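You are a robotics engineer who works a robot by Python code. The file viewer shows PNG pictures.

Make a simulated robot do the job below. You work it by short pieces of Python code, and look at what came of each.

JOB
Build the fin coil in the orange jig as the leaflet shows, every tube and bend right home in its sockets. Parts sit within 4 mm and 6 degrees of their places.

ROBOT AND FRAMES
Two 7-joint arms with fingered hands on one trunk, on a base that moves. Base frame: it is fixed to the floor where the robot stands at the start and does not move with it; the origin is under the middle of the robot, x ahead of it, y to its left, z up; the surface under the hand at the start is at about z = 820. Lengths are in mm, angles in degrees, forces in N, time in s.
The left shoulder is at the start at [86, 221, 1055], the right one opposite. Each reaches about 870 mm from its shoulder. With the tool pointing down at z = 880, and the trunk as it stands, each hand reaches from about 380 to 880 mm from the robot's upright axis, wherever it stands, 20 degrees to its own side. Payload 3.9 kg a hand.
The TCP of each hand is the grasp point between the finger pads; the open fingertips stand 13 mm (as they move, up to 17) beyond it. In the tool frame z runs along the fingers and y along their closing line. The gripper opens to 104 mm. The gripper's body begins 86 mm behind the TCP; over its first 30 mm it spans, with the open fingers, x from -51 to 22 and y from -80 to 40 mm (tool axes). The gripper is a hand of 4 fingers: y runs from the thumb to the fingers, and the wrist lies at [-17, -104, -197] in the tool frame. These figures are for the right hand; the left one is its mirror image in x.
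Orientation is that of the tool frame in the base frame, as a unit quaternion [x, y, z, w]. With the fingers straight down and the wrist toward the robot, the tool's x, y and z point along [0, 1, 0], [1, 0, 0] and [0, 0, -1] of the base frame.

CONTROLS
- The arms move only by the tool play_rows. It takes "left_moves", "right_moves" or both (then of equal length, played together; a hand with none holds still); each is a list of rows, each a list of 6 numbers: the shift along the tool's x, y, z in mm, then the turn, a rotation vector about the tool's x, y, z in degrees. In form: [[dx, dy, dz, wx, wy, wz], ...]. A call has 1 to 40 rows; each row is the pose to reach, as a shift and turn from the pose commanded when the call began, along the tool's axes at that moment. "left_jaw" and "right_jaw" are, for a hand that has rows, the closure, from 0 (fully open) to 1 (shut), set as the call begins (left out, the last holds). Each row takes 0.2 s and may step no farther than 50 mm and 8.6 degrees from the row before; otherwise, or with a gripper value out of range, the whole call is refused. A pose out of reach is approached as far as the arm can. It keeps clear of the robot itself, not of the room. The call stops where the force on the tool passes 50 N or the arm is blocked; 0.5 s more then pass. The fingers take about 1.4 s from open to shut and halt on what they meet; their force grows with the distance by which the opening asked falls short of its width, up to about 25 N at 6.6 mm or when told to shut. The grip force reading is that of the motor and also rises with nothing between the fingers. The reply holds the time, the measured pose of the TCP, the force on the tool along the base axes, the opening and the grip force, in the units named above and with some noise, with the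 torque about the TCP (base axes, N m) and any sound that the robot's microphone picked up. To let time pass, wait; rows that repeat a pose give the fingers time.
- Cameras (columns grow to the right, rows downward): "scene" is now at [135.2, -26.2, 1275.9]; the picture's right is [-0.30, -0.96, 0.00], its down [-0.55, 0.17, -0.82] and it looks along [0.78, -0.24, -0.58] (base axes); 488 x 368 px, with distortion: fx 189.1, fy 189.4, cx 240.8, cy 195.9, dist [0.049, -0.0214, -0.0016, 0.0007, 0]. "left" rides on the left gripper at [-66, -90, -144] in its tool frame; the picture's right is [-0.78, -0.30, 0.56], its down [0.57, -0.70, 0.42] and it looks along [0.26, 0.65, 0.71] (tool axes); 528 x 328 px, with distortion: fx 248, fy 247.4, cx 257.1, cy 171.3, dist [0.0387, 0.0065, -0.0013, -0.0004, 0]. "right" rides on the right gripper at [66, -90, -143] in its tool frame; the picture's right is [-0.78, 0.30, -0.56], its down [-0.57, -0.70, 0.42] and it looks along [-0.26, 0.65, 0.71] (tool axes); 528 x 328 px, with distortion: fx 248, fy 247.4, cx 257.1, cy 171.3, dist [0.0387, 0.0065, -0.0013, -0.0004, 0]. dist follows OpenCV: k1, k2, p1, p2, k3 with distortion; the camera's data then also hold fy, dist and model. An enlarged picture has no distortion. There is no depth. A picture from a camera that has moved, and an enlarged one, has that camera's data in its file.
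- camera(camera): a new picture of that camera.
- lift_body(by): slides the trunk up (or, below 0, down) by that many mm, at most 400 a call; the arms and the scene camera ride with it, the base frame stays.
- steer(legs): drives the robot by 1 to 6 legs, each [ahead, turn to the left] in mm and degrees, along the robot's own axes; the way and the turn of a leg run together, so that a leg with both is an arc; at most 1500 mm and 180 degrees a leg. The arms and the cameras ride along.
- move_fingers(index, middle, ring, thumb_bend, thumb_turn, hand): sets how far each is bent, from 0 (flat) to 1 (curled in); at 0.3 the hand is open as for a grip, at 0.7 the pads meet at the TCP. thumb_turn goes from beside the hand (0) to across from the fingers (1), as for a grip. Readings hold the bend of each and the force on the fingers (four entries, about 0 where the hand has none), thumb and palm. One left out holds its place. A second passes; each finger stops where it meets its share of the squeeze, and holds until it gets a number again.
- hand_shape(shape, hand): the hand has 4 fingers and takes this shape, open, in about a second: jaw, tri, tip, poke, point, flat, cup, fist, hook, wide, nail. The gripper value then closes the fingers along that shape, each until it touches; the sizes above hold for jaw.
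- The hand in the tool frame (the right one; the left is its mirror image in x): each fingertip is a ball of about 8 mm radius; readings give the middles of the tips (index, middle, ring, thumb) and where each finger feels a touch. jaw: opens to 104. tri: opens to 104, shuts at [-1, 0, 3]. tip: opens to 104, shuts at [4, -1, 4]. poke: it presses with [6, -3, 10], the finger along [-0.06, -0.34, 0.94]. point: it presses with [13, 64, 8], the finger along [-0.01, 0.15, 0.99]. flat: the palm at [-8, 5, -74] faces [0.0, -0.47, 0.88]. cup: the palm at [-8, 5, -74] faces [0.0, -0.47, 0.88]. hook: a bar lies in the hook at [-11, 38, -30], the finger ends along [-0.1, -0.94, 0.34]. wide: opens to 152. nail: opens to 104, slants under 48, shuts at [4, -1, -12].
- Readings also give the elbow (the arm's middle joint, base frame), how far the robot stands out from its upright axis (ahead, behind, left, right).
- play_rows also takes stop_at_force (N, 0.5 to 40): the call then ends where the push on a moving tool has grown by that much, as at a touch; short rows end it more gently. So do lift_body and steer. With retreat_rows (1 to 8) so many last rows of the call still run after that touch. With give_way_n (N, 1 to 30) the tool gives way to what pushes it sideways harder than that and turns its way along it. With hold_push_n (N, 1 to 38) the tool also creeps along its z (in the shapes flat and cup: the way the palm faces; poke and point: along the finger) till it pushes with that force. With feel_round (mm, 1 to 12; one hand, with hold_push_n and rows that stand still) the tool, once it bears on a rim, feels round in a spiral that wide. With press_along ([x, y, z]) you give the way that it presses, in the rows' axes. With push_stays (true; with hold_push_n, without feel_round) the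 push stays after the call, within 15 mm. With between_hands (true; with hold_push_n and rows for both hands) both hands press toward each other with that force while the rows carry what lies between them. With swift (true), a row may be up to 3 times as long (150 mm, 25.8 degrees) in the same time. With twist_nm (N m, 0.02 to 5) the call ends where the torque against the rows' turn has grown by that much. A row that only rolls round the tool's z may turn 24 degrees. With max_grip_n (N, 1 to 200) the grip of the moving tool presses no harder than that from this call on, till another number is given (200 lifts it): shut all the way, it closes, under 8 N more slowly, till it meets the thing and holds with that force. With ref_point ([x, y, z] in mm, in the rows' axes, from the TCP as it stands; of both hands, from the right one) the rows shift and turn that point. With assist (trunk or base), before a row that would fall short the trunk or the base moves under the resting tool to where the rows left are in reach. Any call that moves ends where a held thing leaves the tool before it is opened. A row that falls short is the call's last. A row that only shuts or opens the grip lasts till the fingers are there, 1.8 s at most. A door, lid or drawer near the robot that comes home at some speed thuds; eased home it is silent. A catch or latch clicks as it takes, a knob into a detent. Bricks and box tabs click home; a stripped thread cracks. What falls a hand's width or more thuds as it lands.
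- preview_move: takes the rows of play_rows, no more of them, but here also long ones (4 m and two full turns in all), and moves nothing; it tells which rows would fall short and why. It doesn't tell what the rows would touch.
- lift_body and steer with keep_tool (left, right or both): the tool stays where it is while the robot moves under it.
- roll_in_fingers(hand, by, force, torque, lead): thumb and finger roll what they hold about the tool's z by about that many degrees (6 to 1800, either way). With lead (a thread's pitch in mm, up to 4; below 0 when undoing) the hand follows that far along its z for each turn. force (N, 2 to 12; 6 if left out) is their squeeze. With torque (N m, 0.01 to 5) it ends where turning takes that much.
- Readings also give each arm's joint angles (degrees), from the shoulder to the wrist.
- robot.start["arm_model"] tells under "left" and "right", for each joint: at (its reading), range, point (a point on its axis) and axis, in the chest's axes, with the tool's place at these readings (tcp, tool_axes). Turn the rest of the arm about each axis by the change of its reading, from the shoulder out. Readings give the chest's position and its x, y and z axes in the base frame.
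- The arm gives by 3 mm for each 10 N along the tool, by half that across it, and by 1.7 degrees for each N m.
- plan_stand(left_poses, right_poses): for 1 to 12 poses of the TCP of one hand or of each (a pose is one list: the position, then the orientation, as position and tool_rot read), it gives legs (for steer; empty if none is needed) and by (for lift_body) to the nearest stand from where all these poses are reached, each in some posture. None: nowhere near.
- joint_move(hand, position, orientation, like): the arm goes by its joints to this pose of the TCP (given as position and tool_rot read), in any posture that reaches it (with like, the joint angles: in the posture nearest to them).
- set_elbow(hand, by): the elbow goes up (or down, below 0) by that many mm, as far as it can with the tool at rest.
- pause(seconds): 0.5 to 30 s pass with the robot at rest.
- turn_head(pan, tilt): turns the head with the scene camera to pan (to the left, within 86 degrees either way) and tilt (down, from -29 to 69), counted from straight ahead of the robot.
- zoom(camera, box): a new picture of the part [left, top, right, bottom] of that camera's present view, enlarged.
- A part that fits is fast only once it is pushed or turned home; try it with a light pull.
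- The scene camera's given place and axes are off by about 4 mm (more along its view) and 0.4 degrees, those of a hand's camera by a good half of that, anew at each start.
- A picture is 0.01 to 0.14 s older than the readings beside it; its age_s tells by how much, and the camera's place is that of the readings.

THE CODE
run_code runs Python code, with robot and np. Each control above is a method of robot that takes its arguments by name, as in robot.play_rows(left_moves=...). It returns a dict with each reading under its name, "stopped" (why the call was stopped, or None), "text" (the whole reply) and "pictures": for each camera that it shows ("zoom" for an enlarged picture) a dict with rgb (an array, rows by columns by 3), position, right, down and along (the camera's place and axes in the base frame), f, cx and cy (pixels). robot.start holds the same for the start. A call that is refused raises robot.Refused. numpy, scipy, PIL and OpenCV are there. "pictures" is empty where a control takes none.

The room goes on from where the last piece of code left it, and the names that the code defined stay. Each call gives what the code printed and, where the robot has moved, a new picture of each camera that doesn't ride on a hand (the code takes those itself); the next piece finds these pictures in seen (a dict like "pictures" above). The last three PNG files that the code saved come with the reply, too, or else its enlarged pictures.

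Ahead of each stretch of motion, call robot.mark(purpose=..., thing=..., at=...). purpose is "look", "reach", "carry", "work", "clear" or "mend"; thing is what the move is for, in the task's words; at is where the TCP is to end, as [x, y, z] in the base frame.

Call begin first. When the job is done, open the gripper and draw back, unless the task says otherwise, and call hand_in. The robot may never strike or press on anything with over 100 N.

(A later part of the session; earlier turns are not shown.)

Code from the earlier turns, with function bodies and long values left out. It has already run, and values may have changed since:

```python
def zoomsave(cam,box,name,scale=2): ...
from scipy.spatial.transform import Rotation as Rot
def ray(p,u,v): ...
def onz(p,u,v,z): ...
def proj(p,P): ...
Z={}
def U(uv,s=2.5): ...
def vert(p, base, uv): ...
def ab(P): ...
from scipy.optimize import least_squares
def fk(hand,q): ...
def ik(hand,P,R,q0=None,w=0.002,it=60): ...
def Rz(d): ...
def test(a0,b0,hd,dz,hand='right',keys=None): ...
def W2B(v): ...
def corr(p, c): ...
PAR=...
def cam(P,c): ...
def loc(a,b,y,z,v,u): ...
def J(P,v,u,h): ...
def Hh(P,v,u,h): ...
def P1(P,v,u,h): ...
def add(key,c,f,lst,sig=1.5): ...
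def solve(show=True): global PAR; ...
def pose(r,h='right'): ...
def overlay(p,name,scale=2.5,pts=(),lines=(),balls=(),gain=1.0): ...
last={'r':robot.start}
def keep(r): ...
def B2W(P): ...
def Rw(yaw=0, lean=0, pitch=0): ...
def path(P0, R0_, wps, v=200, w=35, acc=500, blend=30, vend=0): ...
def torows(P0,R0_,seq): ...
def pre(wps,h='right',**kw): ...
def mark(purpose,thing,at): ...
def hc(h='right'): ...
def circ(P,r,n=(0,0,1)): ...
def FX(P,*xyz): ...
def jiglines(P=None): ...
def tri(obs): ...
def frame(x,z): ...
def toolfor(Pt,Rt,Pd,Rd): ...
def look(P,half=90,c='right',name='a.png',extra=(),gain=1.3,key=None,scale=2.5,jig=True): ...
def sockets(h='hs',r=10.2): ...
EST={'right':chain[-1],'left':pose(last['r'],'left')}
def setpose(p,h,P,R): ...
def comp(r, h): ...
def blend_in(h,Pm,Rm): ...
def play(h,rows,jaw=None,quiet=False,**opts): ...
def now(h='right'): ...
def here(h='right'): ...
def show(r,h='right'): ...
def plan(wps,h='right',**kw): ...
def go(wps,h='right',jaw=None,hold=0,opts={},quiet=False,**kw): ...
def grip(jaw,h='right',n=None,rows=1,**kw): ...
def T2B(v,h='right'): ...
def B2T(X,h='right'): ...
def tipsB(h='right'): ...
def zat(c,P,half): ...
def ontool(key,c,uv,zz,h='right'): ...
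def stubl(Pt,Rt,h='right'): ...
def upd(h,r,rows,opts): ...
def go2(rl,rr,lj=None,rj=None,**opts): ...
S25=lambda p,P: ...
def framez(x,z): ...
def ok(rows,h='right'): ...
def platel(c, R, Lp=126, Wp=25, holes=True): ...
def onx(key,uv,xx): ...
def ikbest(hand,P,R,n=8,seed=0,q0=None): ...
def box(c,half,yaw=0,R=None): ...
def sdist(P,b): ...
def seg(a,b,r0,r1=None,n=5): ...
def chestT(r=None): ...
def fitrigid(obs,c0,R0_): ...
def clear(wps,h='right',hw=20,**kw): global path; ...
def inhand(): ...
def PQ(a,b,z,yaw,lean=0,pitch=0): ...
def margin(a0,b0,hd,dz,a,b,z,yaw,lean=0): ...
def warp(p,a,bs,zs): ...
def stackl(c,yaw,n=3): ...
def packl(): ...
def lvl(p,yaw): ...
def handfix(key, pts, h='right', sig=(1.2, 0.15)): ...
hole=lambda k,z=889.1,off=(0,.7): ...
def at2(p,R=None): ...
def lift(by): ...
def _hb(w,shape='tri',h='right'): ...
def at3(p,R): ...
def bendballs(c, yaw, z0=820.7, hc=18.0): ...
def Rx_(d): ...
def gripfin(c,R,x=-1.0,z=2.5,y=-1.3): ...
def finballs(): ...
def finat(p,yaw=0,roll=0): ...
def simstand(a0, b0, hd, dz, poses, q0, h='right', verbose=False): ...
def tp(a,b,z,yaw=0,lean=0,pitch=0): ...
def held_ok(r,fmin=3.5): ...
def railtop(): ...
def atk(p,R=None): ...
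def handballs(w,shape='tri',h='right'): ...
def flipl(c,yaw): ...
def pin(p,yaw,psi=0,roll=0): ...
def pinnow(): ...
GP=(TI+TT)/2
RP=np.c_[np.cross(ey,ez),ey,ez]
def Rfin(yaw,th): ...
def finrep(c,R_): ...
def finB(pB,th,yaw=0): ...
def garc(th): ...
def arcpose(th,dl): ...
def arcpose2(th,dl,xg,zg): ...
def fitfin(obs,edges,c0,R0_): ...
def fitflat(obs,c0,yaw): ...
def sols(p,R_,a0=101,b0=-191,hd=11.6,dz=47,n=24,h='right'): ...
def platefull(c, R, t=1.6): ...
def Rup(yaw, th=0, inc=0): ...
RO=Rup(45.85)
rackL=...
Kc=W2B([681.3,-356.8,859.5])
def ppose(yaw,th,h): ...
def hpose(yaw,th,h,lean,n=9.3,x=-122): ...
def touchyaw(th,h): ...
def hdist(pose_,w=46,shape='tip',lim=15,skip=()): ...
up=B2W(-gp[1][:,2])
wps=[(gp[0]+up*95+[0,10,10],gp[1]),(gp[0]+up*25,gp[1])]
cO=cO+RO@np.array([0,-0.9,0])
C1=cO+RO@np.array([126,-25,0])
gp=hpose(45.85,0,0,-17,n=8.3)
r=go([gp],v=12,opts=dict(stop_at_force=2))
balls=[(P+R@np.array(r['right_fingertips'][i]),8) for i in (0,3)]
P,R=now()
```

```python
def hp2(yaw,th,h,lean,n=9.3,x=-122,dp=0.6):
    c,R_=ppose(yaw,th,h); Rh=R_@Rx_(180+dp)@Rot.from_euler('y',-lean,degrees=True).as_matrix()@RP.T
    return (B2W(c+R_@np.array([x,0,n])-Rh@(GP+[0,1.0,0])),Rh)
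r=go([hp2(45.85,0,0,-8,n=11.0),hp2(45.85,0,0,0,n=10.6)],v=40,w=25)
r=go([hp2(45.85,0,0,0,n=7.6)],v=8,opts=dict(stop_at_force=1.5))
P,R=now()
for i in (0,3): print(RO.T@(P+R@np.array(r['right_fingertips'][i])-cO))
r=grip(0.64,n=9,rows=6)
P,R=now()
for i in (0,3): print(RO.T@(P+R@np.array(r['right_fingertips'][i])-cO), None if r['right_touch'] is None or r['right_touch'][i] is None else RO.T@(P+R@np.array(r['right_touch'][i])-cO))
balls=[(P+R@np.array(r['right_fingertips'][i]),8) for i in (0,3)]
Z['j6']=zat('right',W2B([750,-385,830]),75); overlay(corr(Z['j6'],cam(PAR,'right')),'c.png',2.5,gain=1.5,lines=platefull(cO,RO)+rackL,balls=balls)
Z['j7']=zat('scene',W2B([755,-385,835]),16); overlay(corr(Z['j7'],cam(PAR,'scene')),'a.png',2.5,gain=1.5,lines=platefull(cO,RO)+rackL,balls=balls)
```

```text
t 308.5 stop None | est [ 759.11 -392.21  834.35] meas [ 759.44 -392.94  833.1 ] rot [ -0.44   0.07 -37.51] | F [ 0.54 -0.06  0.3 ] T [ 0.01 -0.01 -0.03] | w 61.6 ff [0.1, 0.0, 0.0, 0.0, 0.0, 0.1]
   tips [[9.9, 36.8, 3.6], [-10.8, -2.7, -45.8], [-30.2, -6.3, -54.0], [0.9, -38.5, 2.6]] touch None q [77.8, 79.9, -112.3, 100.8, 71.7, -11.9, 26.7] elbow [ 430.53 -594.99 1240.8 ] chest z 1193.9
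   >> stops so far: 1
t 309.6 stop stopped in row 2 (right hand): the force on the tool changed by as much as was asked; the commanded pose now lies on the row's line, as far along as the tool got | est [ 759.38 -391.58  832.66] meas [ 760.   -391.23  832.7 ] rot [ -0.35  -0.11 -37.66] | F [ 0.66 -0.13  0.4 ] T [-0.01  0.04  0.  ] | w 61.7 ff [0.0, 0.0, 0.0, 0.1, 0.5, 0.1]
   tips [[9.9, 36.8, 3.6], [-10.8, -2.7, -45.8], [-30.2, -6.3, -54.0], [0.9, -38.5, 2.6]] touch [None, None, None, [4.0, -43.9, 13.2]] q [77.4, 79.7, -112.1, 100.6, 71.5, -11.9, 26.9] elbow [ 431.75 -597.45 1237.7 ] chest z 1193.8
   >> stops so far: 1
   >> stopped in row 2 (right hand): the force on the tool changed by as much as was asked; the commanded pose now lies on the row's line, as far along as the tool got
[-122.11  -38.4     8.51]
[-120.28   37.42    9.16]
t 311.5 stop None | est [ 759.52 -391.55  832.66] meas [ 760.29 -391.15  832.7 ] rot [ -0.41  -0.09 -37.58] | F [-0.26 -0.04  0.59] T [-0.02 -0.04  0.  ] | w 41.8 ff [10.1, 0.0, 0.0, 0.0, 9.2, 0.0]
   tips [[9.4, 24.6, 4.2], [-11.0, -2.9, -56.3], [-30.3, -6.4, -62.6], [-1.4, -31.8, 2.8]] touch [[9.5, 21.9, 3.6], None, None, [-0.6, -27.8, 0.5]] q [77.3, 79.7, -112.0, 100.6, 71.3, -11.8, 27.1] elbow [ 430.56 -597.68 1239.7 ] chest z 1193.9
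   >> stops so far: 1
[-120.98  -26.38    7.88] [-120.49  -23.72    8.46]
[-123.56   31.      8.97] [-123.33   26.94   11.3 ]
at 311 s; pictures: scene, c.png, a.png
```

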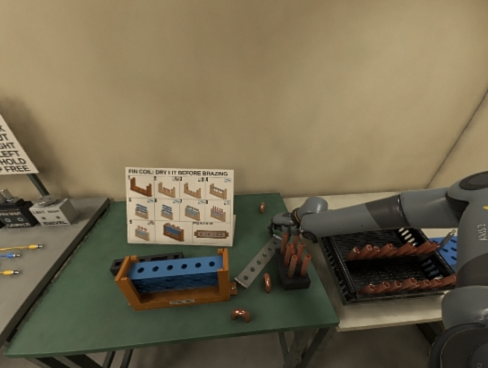

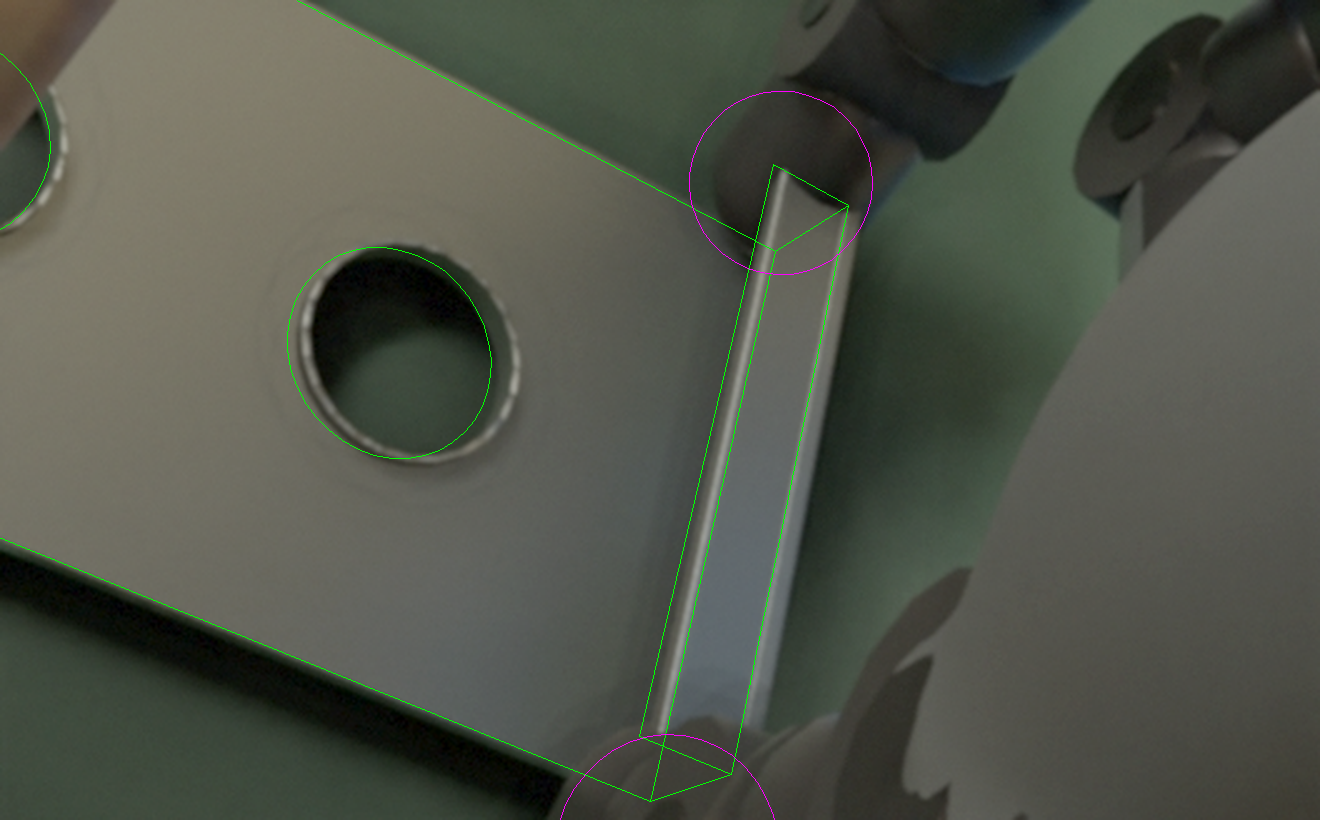

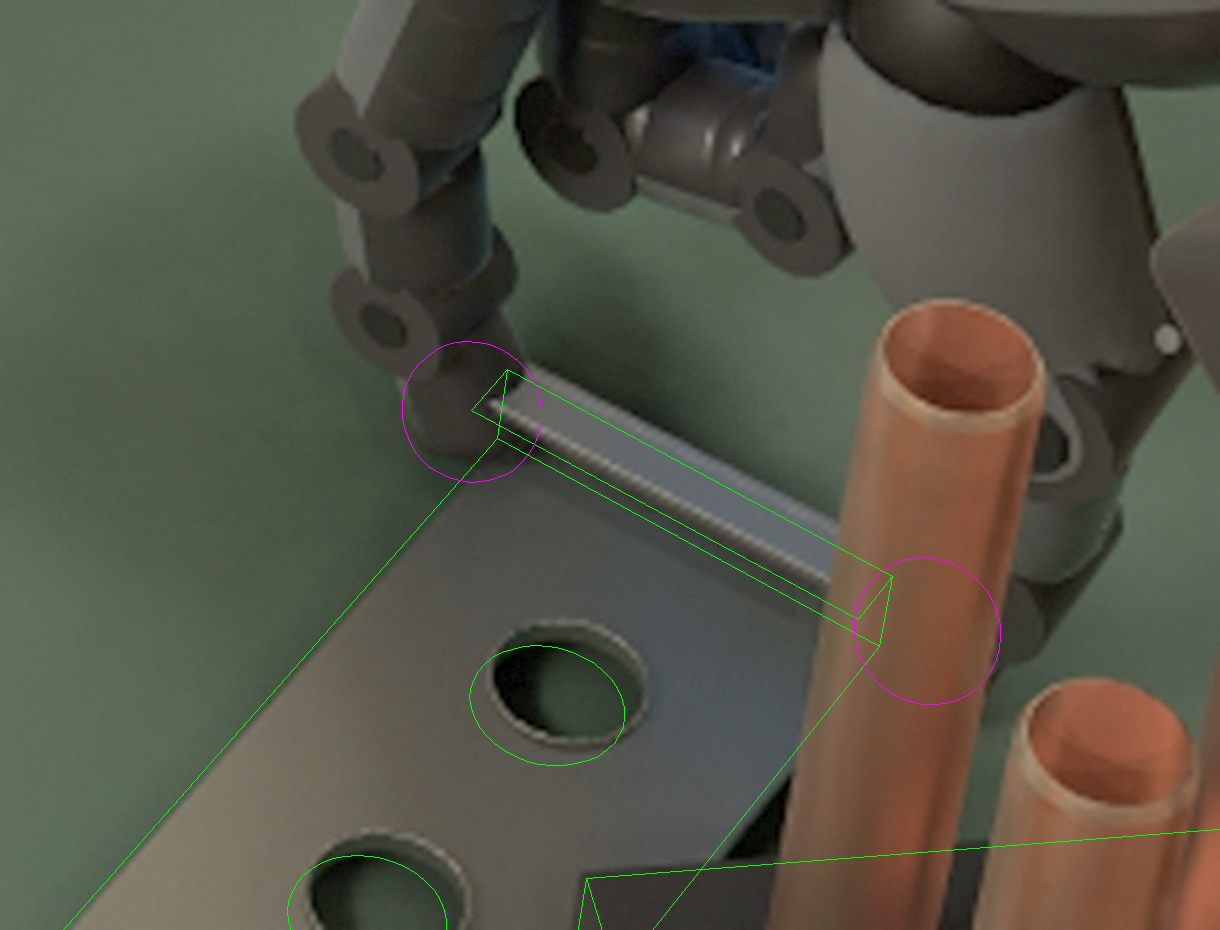

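```python
Z['j8']=zat('scene',W2B([667,-304,825]),45)
p=corr(Z['j8'],cam(PAR,'scene'))
obs=[('j7','scene',(568,684),(-95,0,2.6)),('j6','right',(411,353),(-95,0,2.6)),('j7','scene',(487,403),(-118,-25,11.57)),('j6','right',(783,172),(-118,-25,11.57))]
cs={k:corr(Z[k],cam(PAR,c)) for k,c,_,_ in obs}
def res(x):
    c,R_=ppose(x[0],0,x[1]); c=c+R_[:,0]*x[2]
    return np.concatenate([(proj(cs[k],c+R_@np.array(pt,float))[0]-U(uv))*2.5 for k,_,uv,pt in obs])
s=least_squares(res,[45.85,2,0]); print(s.x,s.fun.round(1))
c_,R_=ppose(s.x[0],0,s.x[1]); C1=C1+R_[:,0]*s.x[2]; c_,R_=ppose(s.x[0],0,s.x[1])
P,R=now(); HP=R_.T@(P-c_); HR=R_.T@R
for i in (0,3): print(R_.T@(P+R@np.array(last['r']['right_fingertips'][i])-c_))
def hp3(yaw,th,h):
    c,R_=ppose(yaw,th,h); return (B2W(c+R_@HP),R_@HR)
overlay(p,'a.png',2.5,gain=1.3,lines=platefull(c_,R_)+rackL)
print(touchyaw(62,14),touchyaw(64,14))
wps=[hp3(45.4,12,8),hp3(45,28,11),hp3(41,45,13),hp3(35.3,62,15)]
for w_ in wps: print(w_[0],hdist(w_,42,lim=14))
print(clear(wps,hw=28,shape='tip',v=60,w=25,lim=10))
```

```text
[45.37  2.58 -0.13] [-2.5  1.  -0.6 -1.6  1.9  0.4  2.   1.4]
[-120.9   -28.46    5.35]
[-123.97   28.89    6.41]
(33.338542452605765, array([-55.73,   7.56,   0.  ])) (32.93503631437716, array([-55.83,   6.98,  -0.  ]))
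[ 761.02 -389.4   842.5 ] {('table', 'index'): 3.8}
[ 762.56 -386.98  850.42] {('table', 'index'): 4.2}
[ 753.32 -393.85  856.05] {('table', 'index'): 3.3}
[ 738.53 -404.26  859.72] {('table', 'index'): 2.6}
14 rows; near: {('table', 'thumb'): (5.1, 0), ('table', 'index'): (1.2, 0)} | end q [  83.   37. -113.   47.  111.  -85.    4.]
True
at 311 s; pictures: scene, a.png
```

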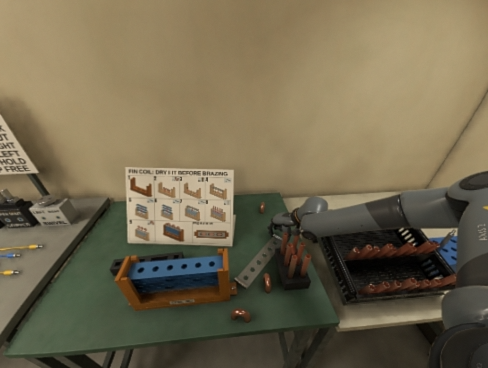

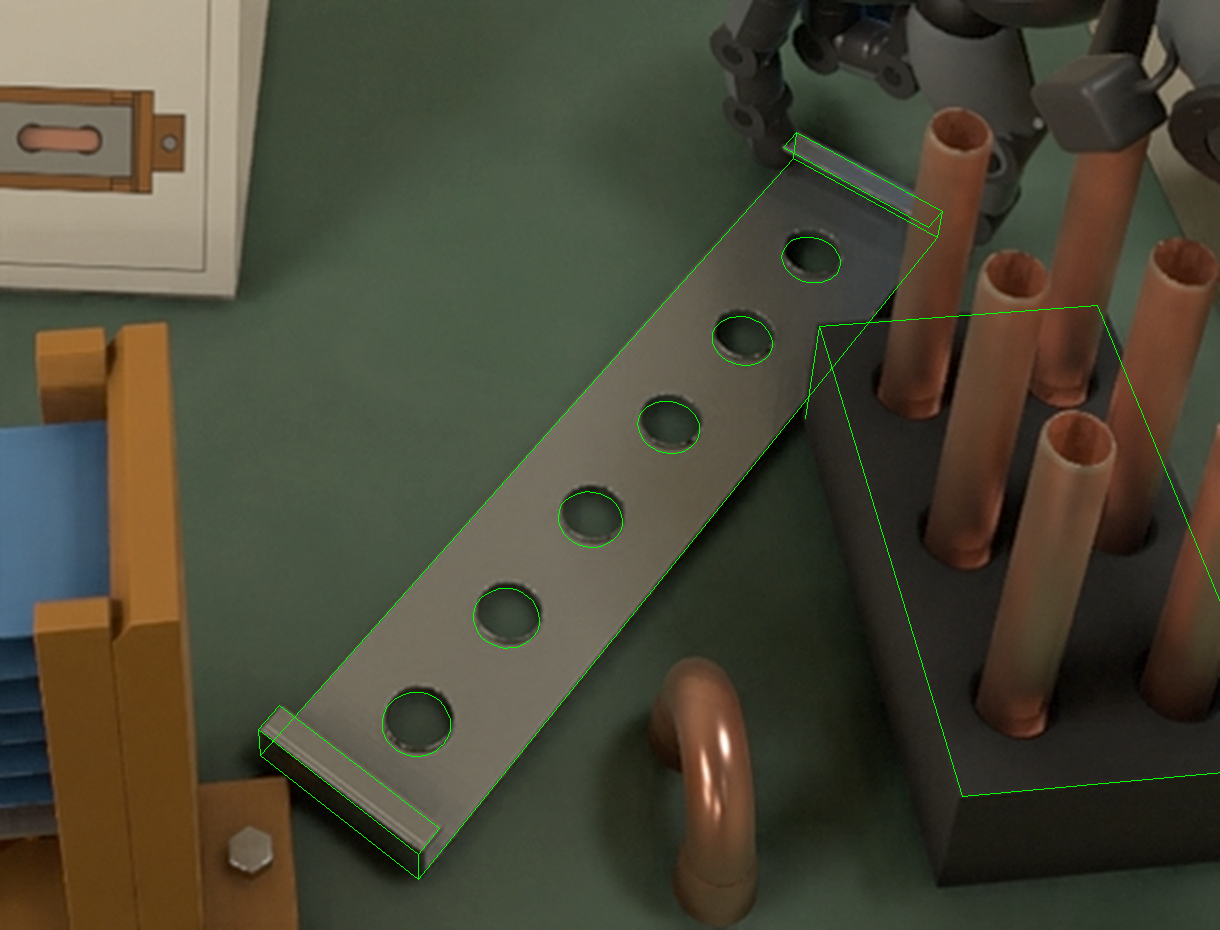

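```python
wps=[hp3(45.6,10,10),hp3(45.2,28,14),hp3(41.5,45,16.5),hp3(35.0,62,18)]
print(touchyaw(62,18))
mark('mend','second grey plate',wps[-1][0])
r=go(wps,v=50,w=22,opts=dict(stop_at_force=6))
P,R=now(); R_=R@HR.T; c_=P-R_@HP; balls=[(P+R@np.array(r['right_fingertips'][i]),8) for i in (0,3)]
Z['k1']=zat('scene',W2B([667,-304,835]),45); overlay(corr(Z['k1'],cam(PAR,'scene')),'a.png',2.5,gain=1.3,lines=platefull(c_,R_)+rackL,balls=balls)
Z['k2']=setpose(robot.camera(camera='right')['pictures']['right'],'right',*now()); overlay(corr(Z['k2'],cam(PAR,'right')),'b.png',2.5,gain=1.3,lines=platefull(c_,R_)+rackL,balls=balls)
```

```text
(32.84700553550233, array([-56.29,   4.27,   0.  ]))
t 315.2 stop None | est [ 737.   -404.49  862.68] meas [ 737.33 -404.06  863.2 ] rot [ 56.56 -25.63 -22.18] | F [-0.44  0.81 -0.5 ] T [-0.02 -0.02  0.  ] | w 41.6 ff [10.3, 0.1, 0.0, 0.1, 8.6, 0.0]
   tips [[9.4, 24.6, 4.2], [-11.2, -2.2, -57.3], [-30.5, -5.1, -64.0], [0.1, -31.2, 4.0]] touch [[9.0, 22.6, 3.2], None, None, [-0.9, -26.4, 1.4]] q [83.3, 38.2, -111.3, 49.3, 109.3, -85.7, 5.6] elbow [ 521.41 -415.07 1191.8 ] chest z 1193.9
   >> stops so far: 1
at 315 s; pictures: scene, a.png, b.png
```

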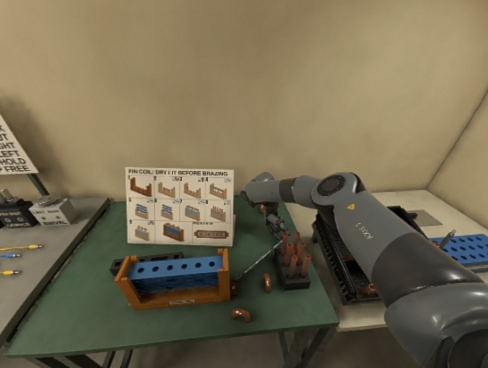

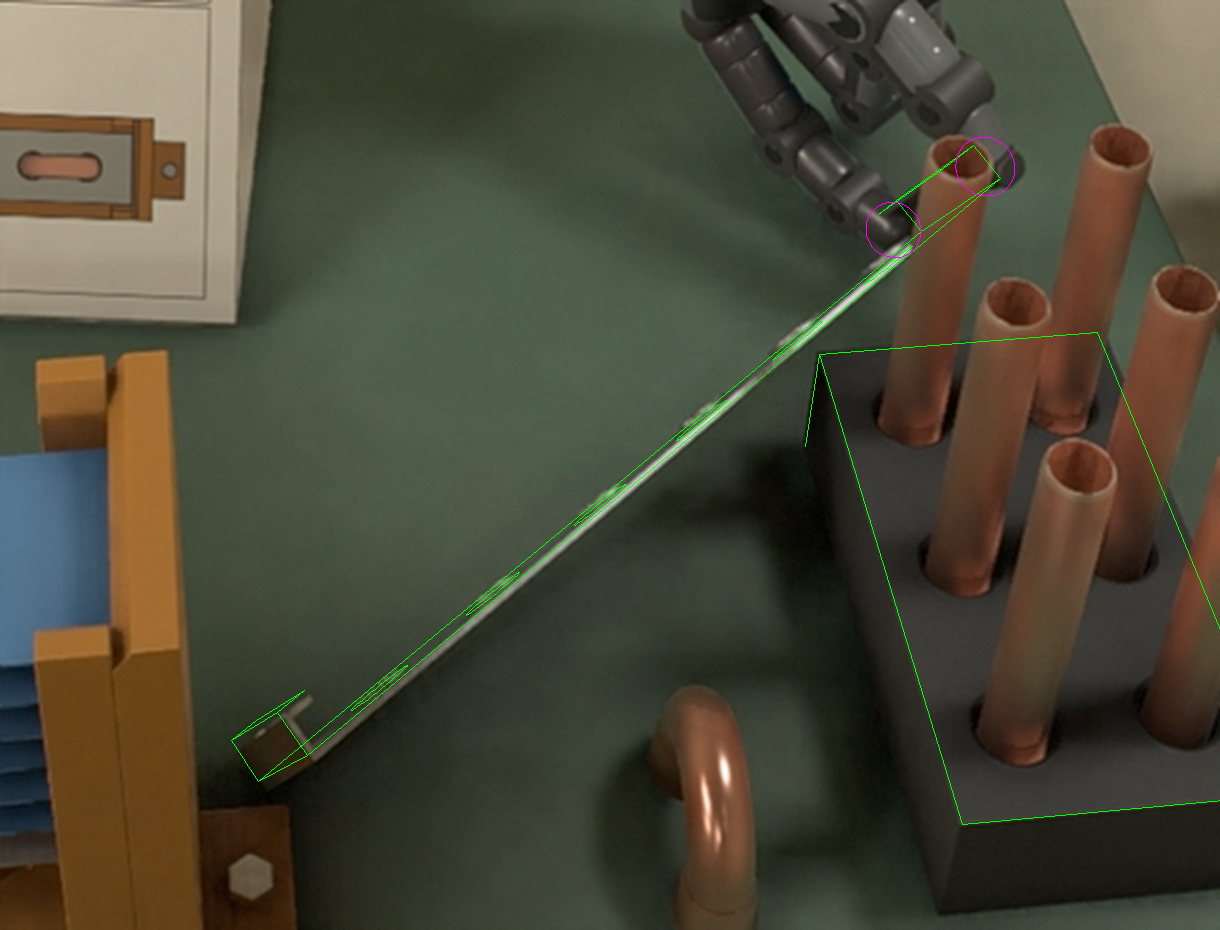

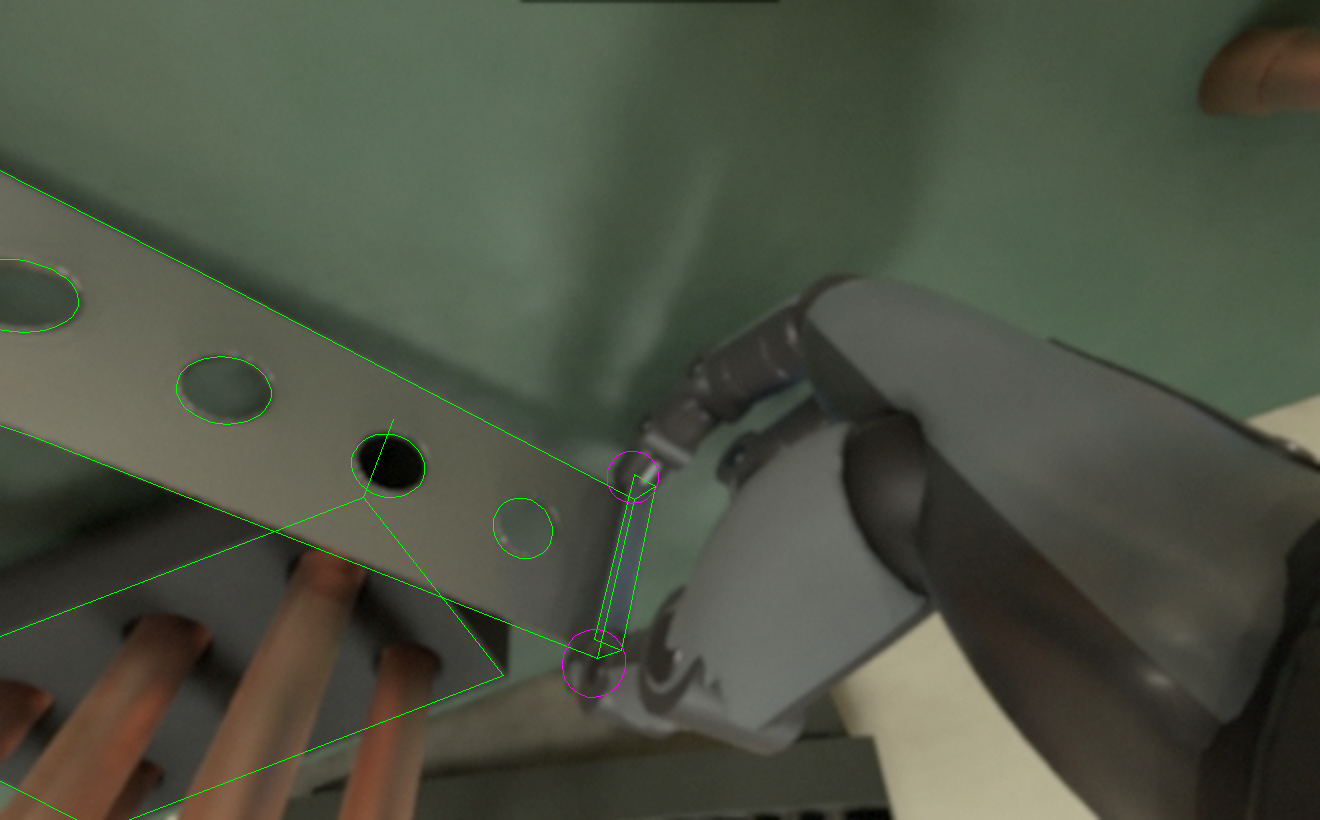

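```python
obs=[('k1','scene',(314,760),(126,25,0)),('k1','scene',(266,789),(126,-25,0)),('k1','scene',(309,696),(118,25,11.57)),('k2','right',(523,528),(-95,0,0)),('k2','right',(389,463),(-57,0,0)),('k2','right',(224,389),(-19,0,0))]
c2,R2=fitrigid(obs,c_,R_); print(B2W(c2+R2@np.array([126,-25,0])),B2W(c2+R2@np.array([-126,-25,0])),R2.T@(Kc-c2),np.degrees(np.arccos(R2[2,2])))
C1=c2+R2@np.array([126,-25,0]); C1[2]=820.7
C1=C1-ppose(35,62,0)[1][:,0]*23; print(B2W(C1))
yt,kk=touchyaw(64,14); print(yt,kk)
wps=[hp3(yt+0.6,64,14.5)]
print(wps[0][0],here(),hdist(wps[0],42,lim=14)); print(clear(wps,hw=28,shape='tip',v=30,w=15,lim=10))
```

```text
rms px 1.2409669690605991
[ 592.85 -199.05  821.44] [ 739.72 -403.1   838.6 ] [-55.88   7.19  -6.39] 62.93828735115952
[ 606.04 -217.89  820.7 ]
33.76173041482447 [-33.22   8.38   0.  ]
[ 746.68 -425.91  859.28] [ 737.   -404.49  862.68] {('table', 'index'): 1.8}
5 rows; near: {('table', 'index'): (2.7, 4)} | end q [  79.   31. -110.   31.  109.  -90.   -4.]
True
at 315 s; pictures: scene
```

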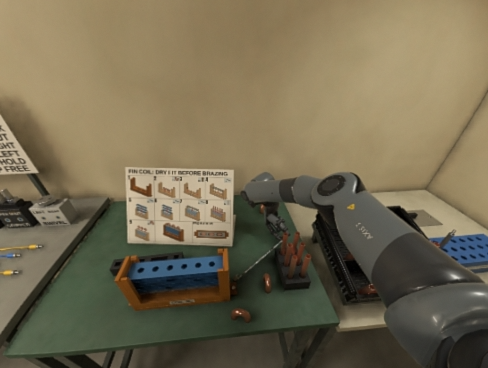

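```python
P,R=now(); HP=R2.T@(P-c2); HR=R2.T@R
yt,kk=touchyaw(64,15); print(yt,kk)
wps=[hp3(yt+1.2,63.5,17),hp3(yt+0.1,64,15)]
r=go(wps,v=30,w=15,opts=dict(stop_at_force=3))
P,R=now(); R_=R@HR.T; c_=P-R_@HP; balls=[(P+R@np.array(r['right_fingertips'][i]),8) for i in (0,3)]
Z['k3']=zat('scene',W2B([677,-324,835]),42); overlay(corr(Z['k3'],cam(PAR,'scene')),'a.png',2.5,gain=1.3,lines=platefull(c_,R_)+rackL,balls=balls)
Z['k4']=setpose(robot.camera(camera='right')['pictures']['right'],'right',*now()); overlay(corr(Z['k4'],cam(PAR,'right')),'b.png',2.5,gain=1.3,lines=platefull(c_,R_)+rackL,balls=balls)
print(R_.T@(Kc-c_),[B2W(b[0]) for b in balls])
```

```text
33.648970030617946 [-33.37   7.67   0.  ]
t 316.6 stop None | est [ 743.74 -428.16  859.42] meas [ 742.67 -428.53  858.9 ] rot [ 58.09 -24.59 -20.48] | F [ 0.28  0.49 -1.1 ] T [-0.04 -0.05 -0.01] | w 40.6 ff [10.0, 0.0, 0.0, 0.0, 7.4, 0.0]
   tips [[9.4, 24.6, 4.2], [-11.2, -2.2, -57.3], [-30.5, -5.1, -64.0], [-1.8, -31.7, 2.9]] touch [[8.9, 21.8, 2.9], None, None, [-1.2, -26.8, 3.3]] q [80.1, 35.7, -109.8, 39.6, 109.0, -88.1, 0.8] elbow [ 520.52 -407.12 1172.6 ] chest z 1193.9
   >> stops so far: 1
[-33.33   8.34  -0.24] [array([ 748.08, -420.  ,  834.4 ]), array([ 727.14, -433.97,  886.01])]
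at 317 s; pictures: scene, a.png, b.png
```

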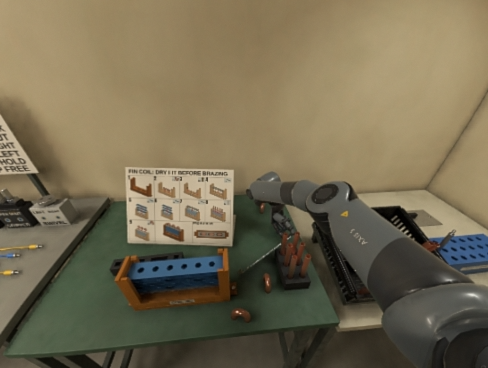

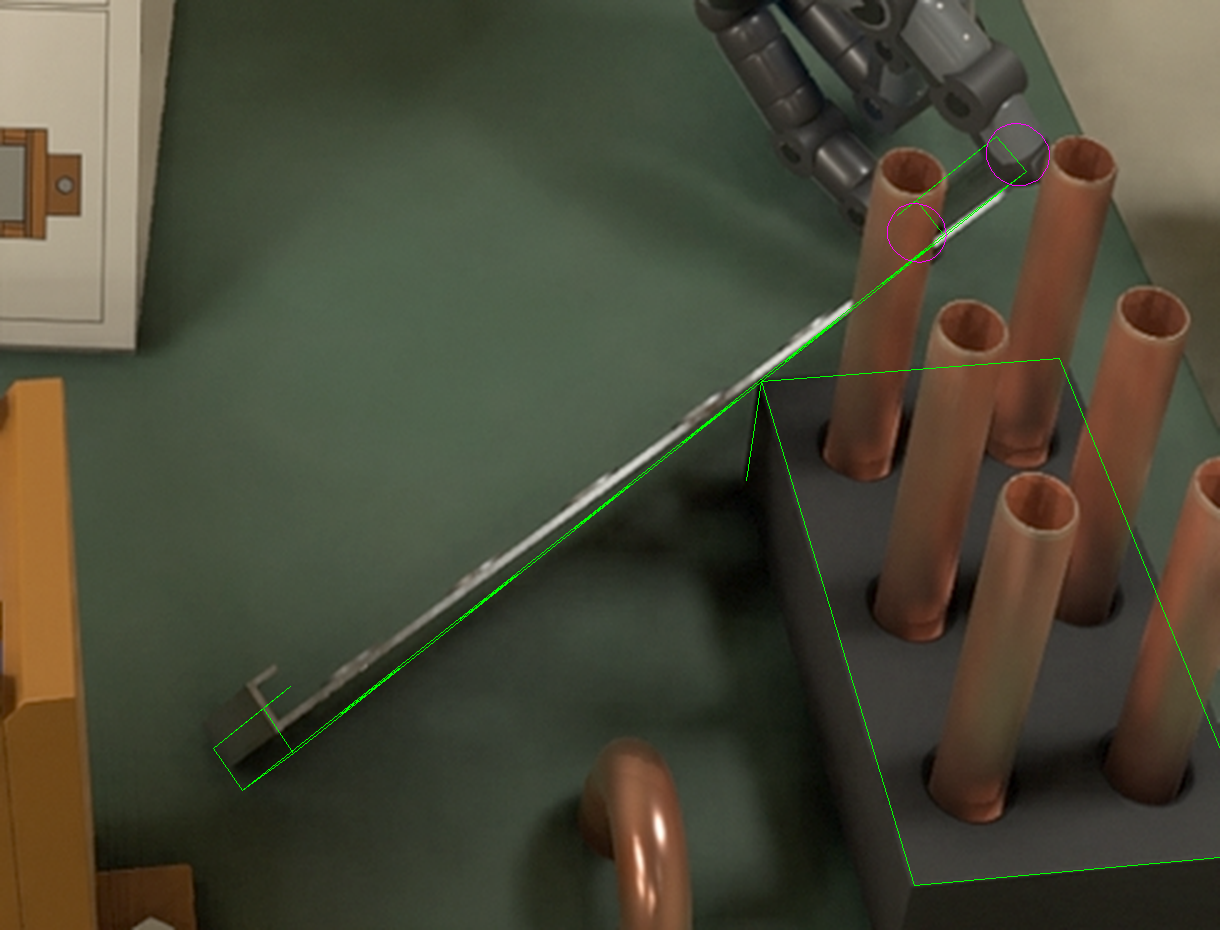

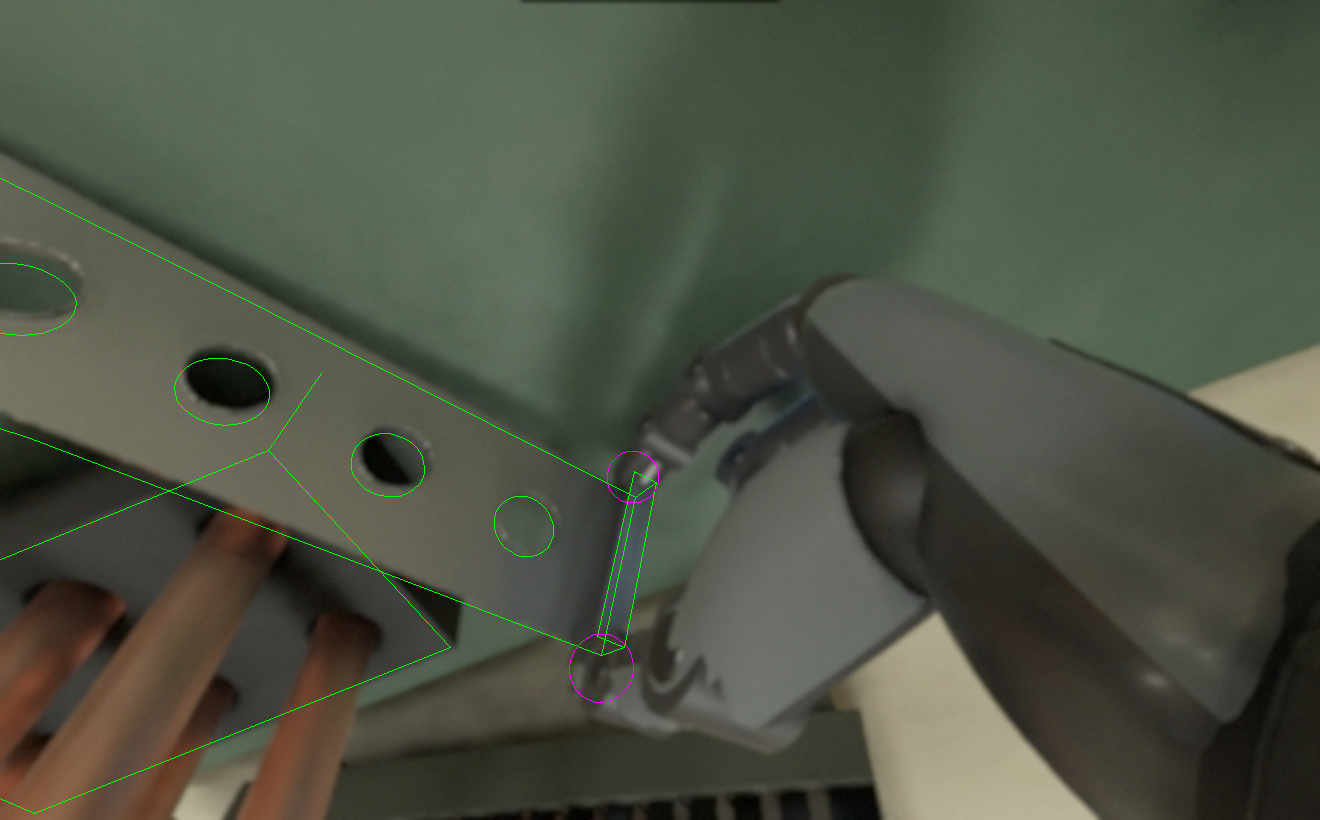

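```python
obs=[('k3','scene',(279,727),(126,25,0)),('k3','scene',(233,765),(126,-25,0)),('k3','scene',(273,665),(118,25,11.57)),('k4','right',(525,524),(-95,0,0)),('k4','right',(391,459),(-57,0,0)),('k4','right',(226,377),(-19,0,0))]
c2,R2=fitrigid(obs,c_,R_); print(B2W(c2+R2@np.array([126,-25,0])),B2W(c2+R2@np.array([-126,-25,0])),R2.T@(Kc-c2),np.degrees(np.arccos(R2[2,2])))
P,R=now()
for i in (0,3): print(R2.T@(P+R@np.array(last['r']['right_fingertips'][i])-c2))
Z['k5']=zat('scene',Kc,14); overlay(corr(Z['k5'],cam(PAR,'scene')),'a.png',2.5,gain=1.5,lines=platefull(c2,R2)+rackL)
```

```text
rms px 3.0305237194223658
[ 611.01 -214.63  822.39] [ 747.44 -426.05  836.24] [-33.37   8.41  -3.86] 64.21921921598963
[-121.17  -28.08    2.75]
[-124.39   29.25    2.53]
at 317 s; pictures: a.png
```

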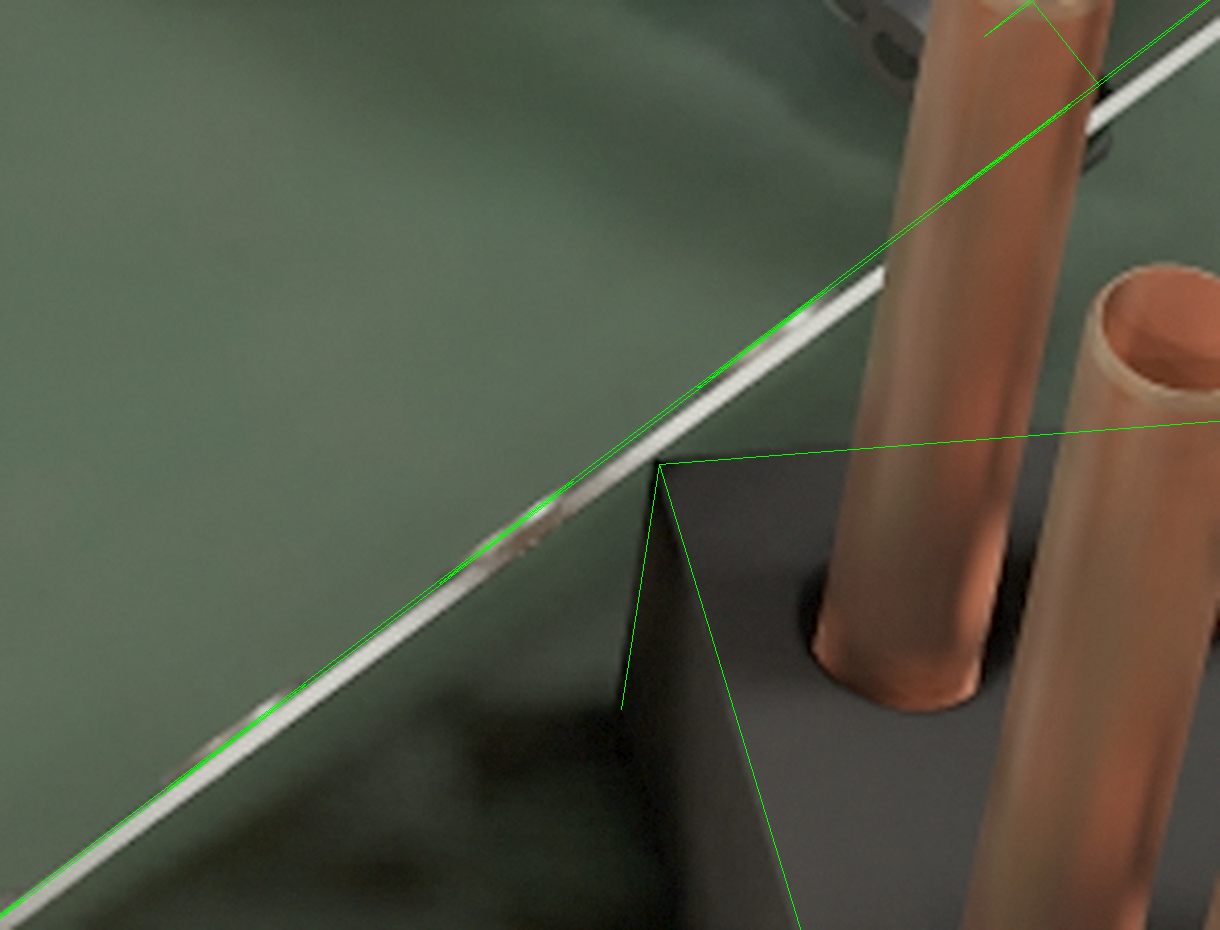

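```python
P,R=EST['right']; xa=B2W(R2[:,0]).copy(); xa[2]=0; xa/=np.linalg.norm(xa)
p1=B2W(P-R[:,1]*3.2)
r=play('right',torows(P,R,[(W2B(p1),R)]*2+[(W2B(p1+xa*d),R) for d in (3,7,11,15,18)]),jaw=0.52,stop_at_force=4)
P,R=now(); balls=[(P+R@np.array(r['right_fingertips'][i]),8) for i in (0,3)]; print([B2W(b[0]) for b in balls])
Z['k6']=zat('scene',W2B([677,-324,835]),42); overlay(corr(Z['k6'],cam(PAR,'scene')),'a.png',2.5,gain=1.3,lines=rackL,balls=balls)
Z['k7']=setpose(robot.camera(camera='right')['pictures']['right'],'right',*now()); overlay(corr(Z['k7'],cam(PAR,'right')),'b.png',2.5,gain=1.3,lines=rackL,balls=balls)
```

```text
t 318.5 stop None | est [ 732.12 -413.38  862.59] meas [ 730.8 -413.7  863.9] rot [ 58.04 -24.56 -20.51] | F [ 0.29 -0.65 -0.4 ] T [0.   0.   0.01] | w 50.1 ff [0.0, 0.1, 0.0, 0.0, 0.1, 0.0]
   tips [[10.1, 31.1, 4.1], [-10.8, -3.3, -53.0], [-30.6, -5.2, -60.2], [-0.5, -34.7, 2.8]] touch None q [82.4, 39.1, -110.1, 48.9, 108.9, -87.2, 6.0] elbow [ 521.62 -420.21 1189.2 ] chest z 1193.9
   >> stops so far: 1
[array([ 739.36, -403.96,  831.85]), array([ 713.5 , -418.31,  891.59])]
at 318 s; pictures: scene, a.png, b.png
```

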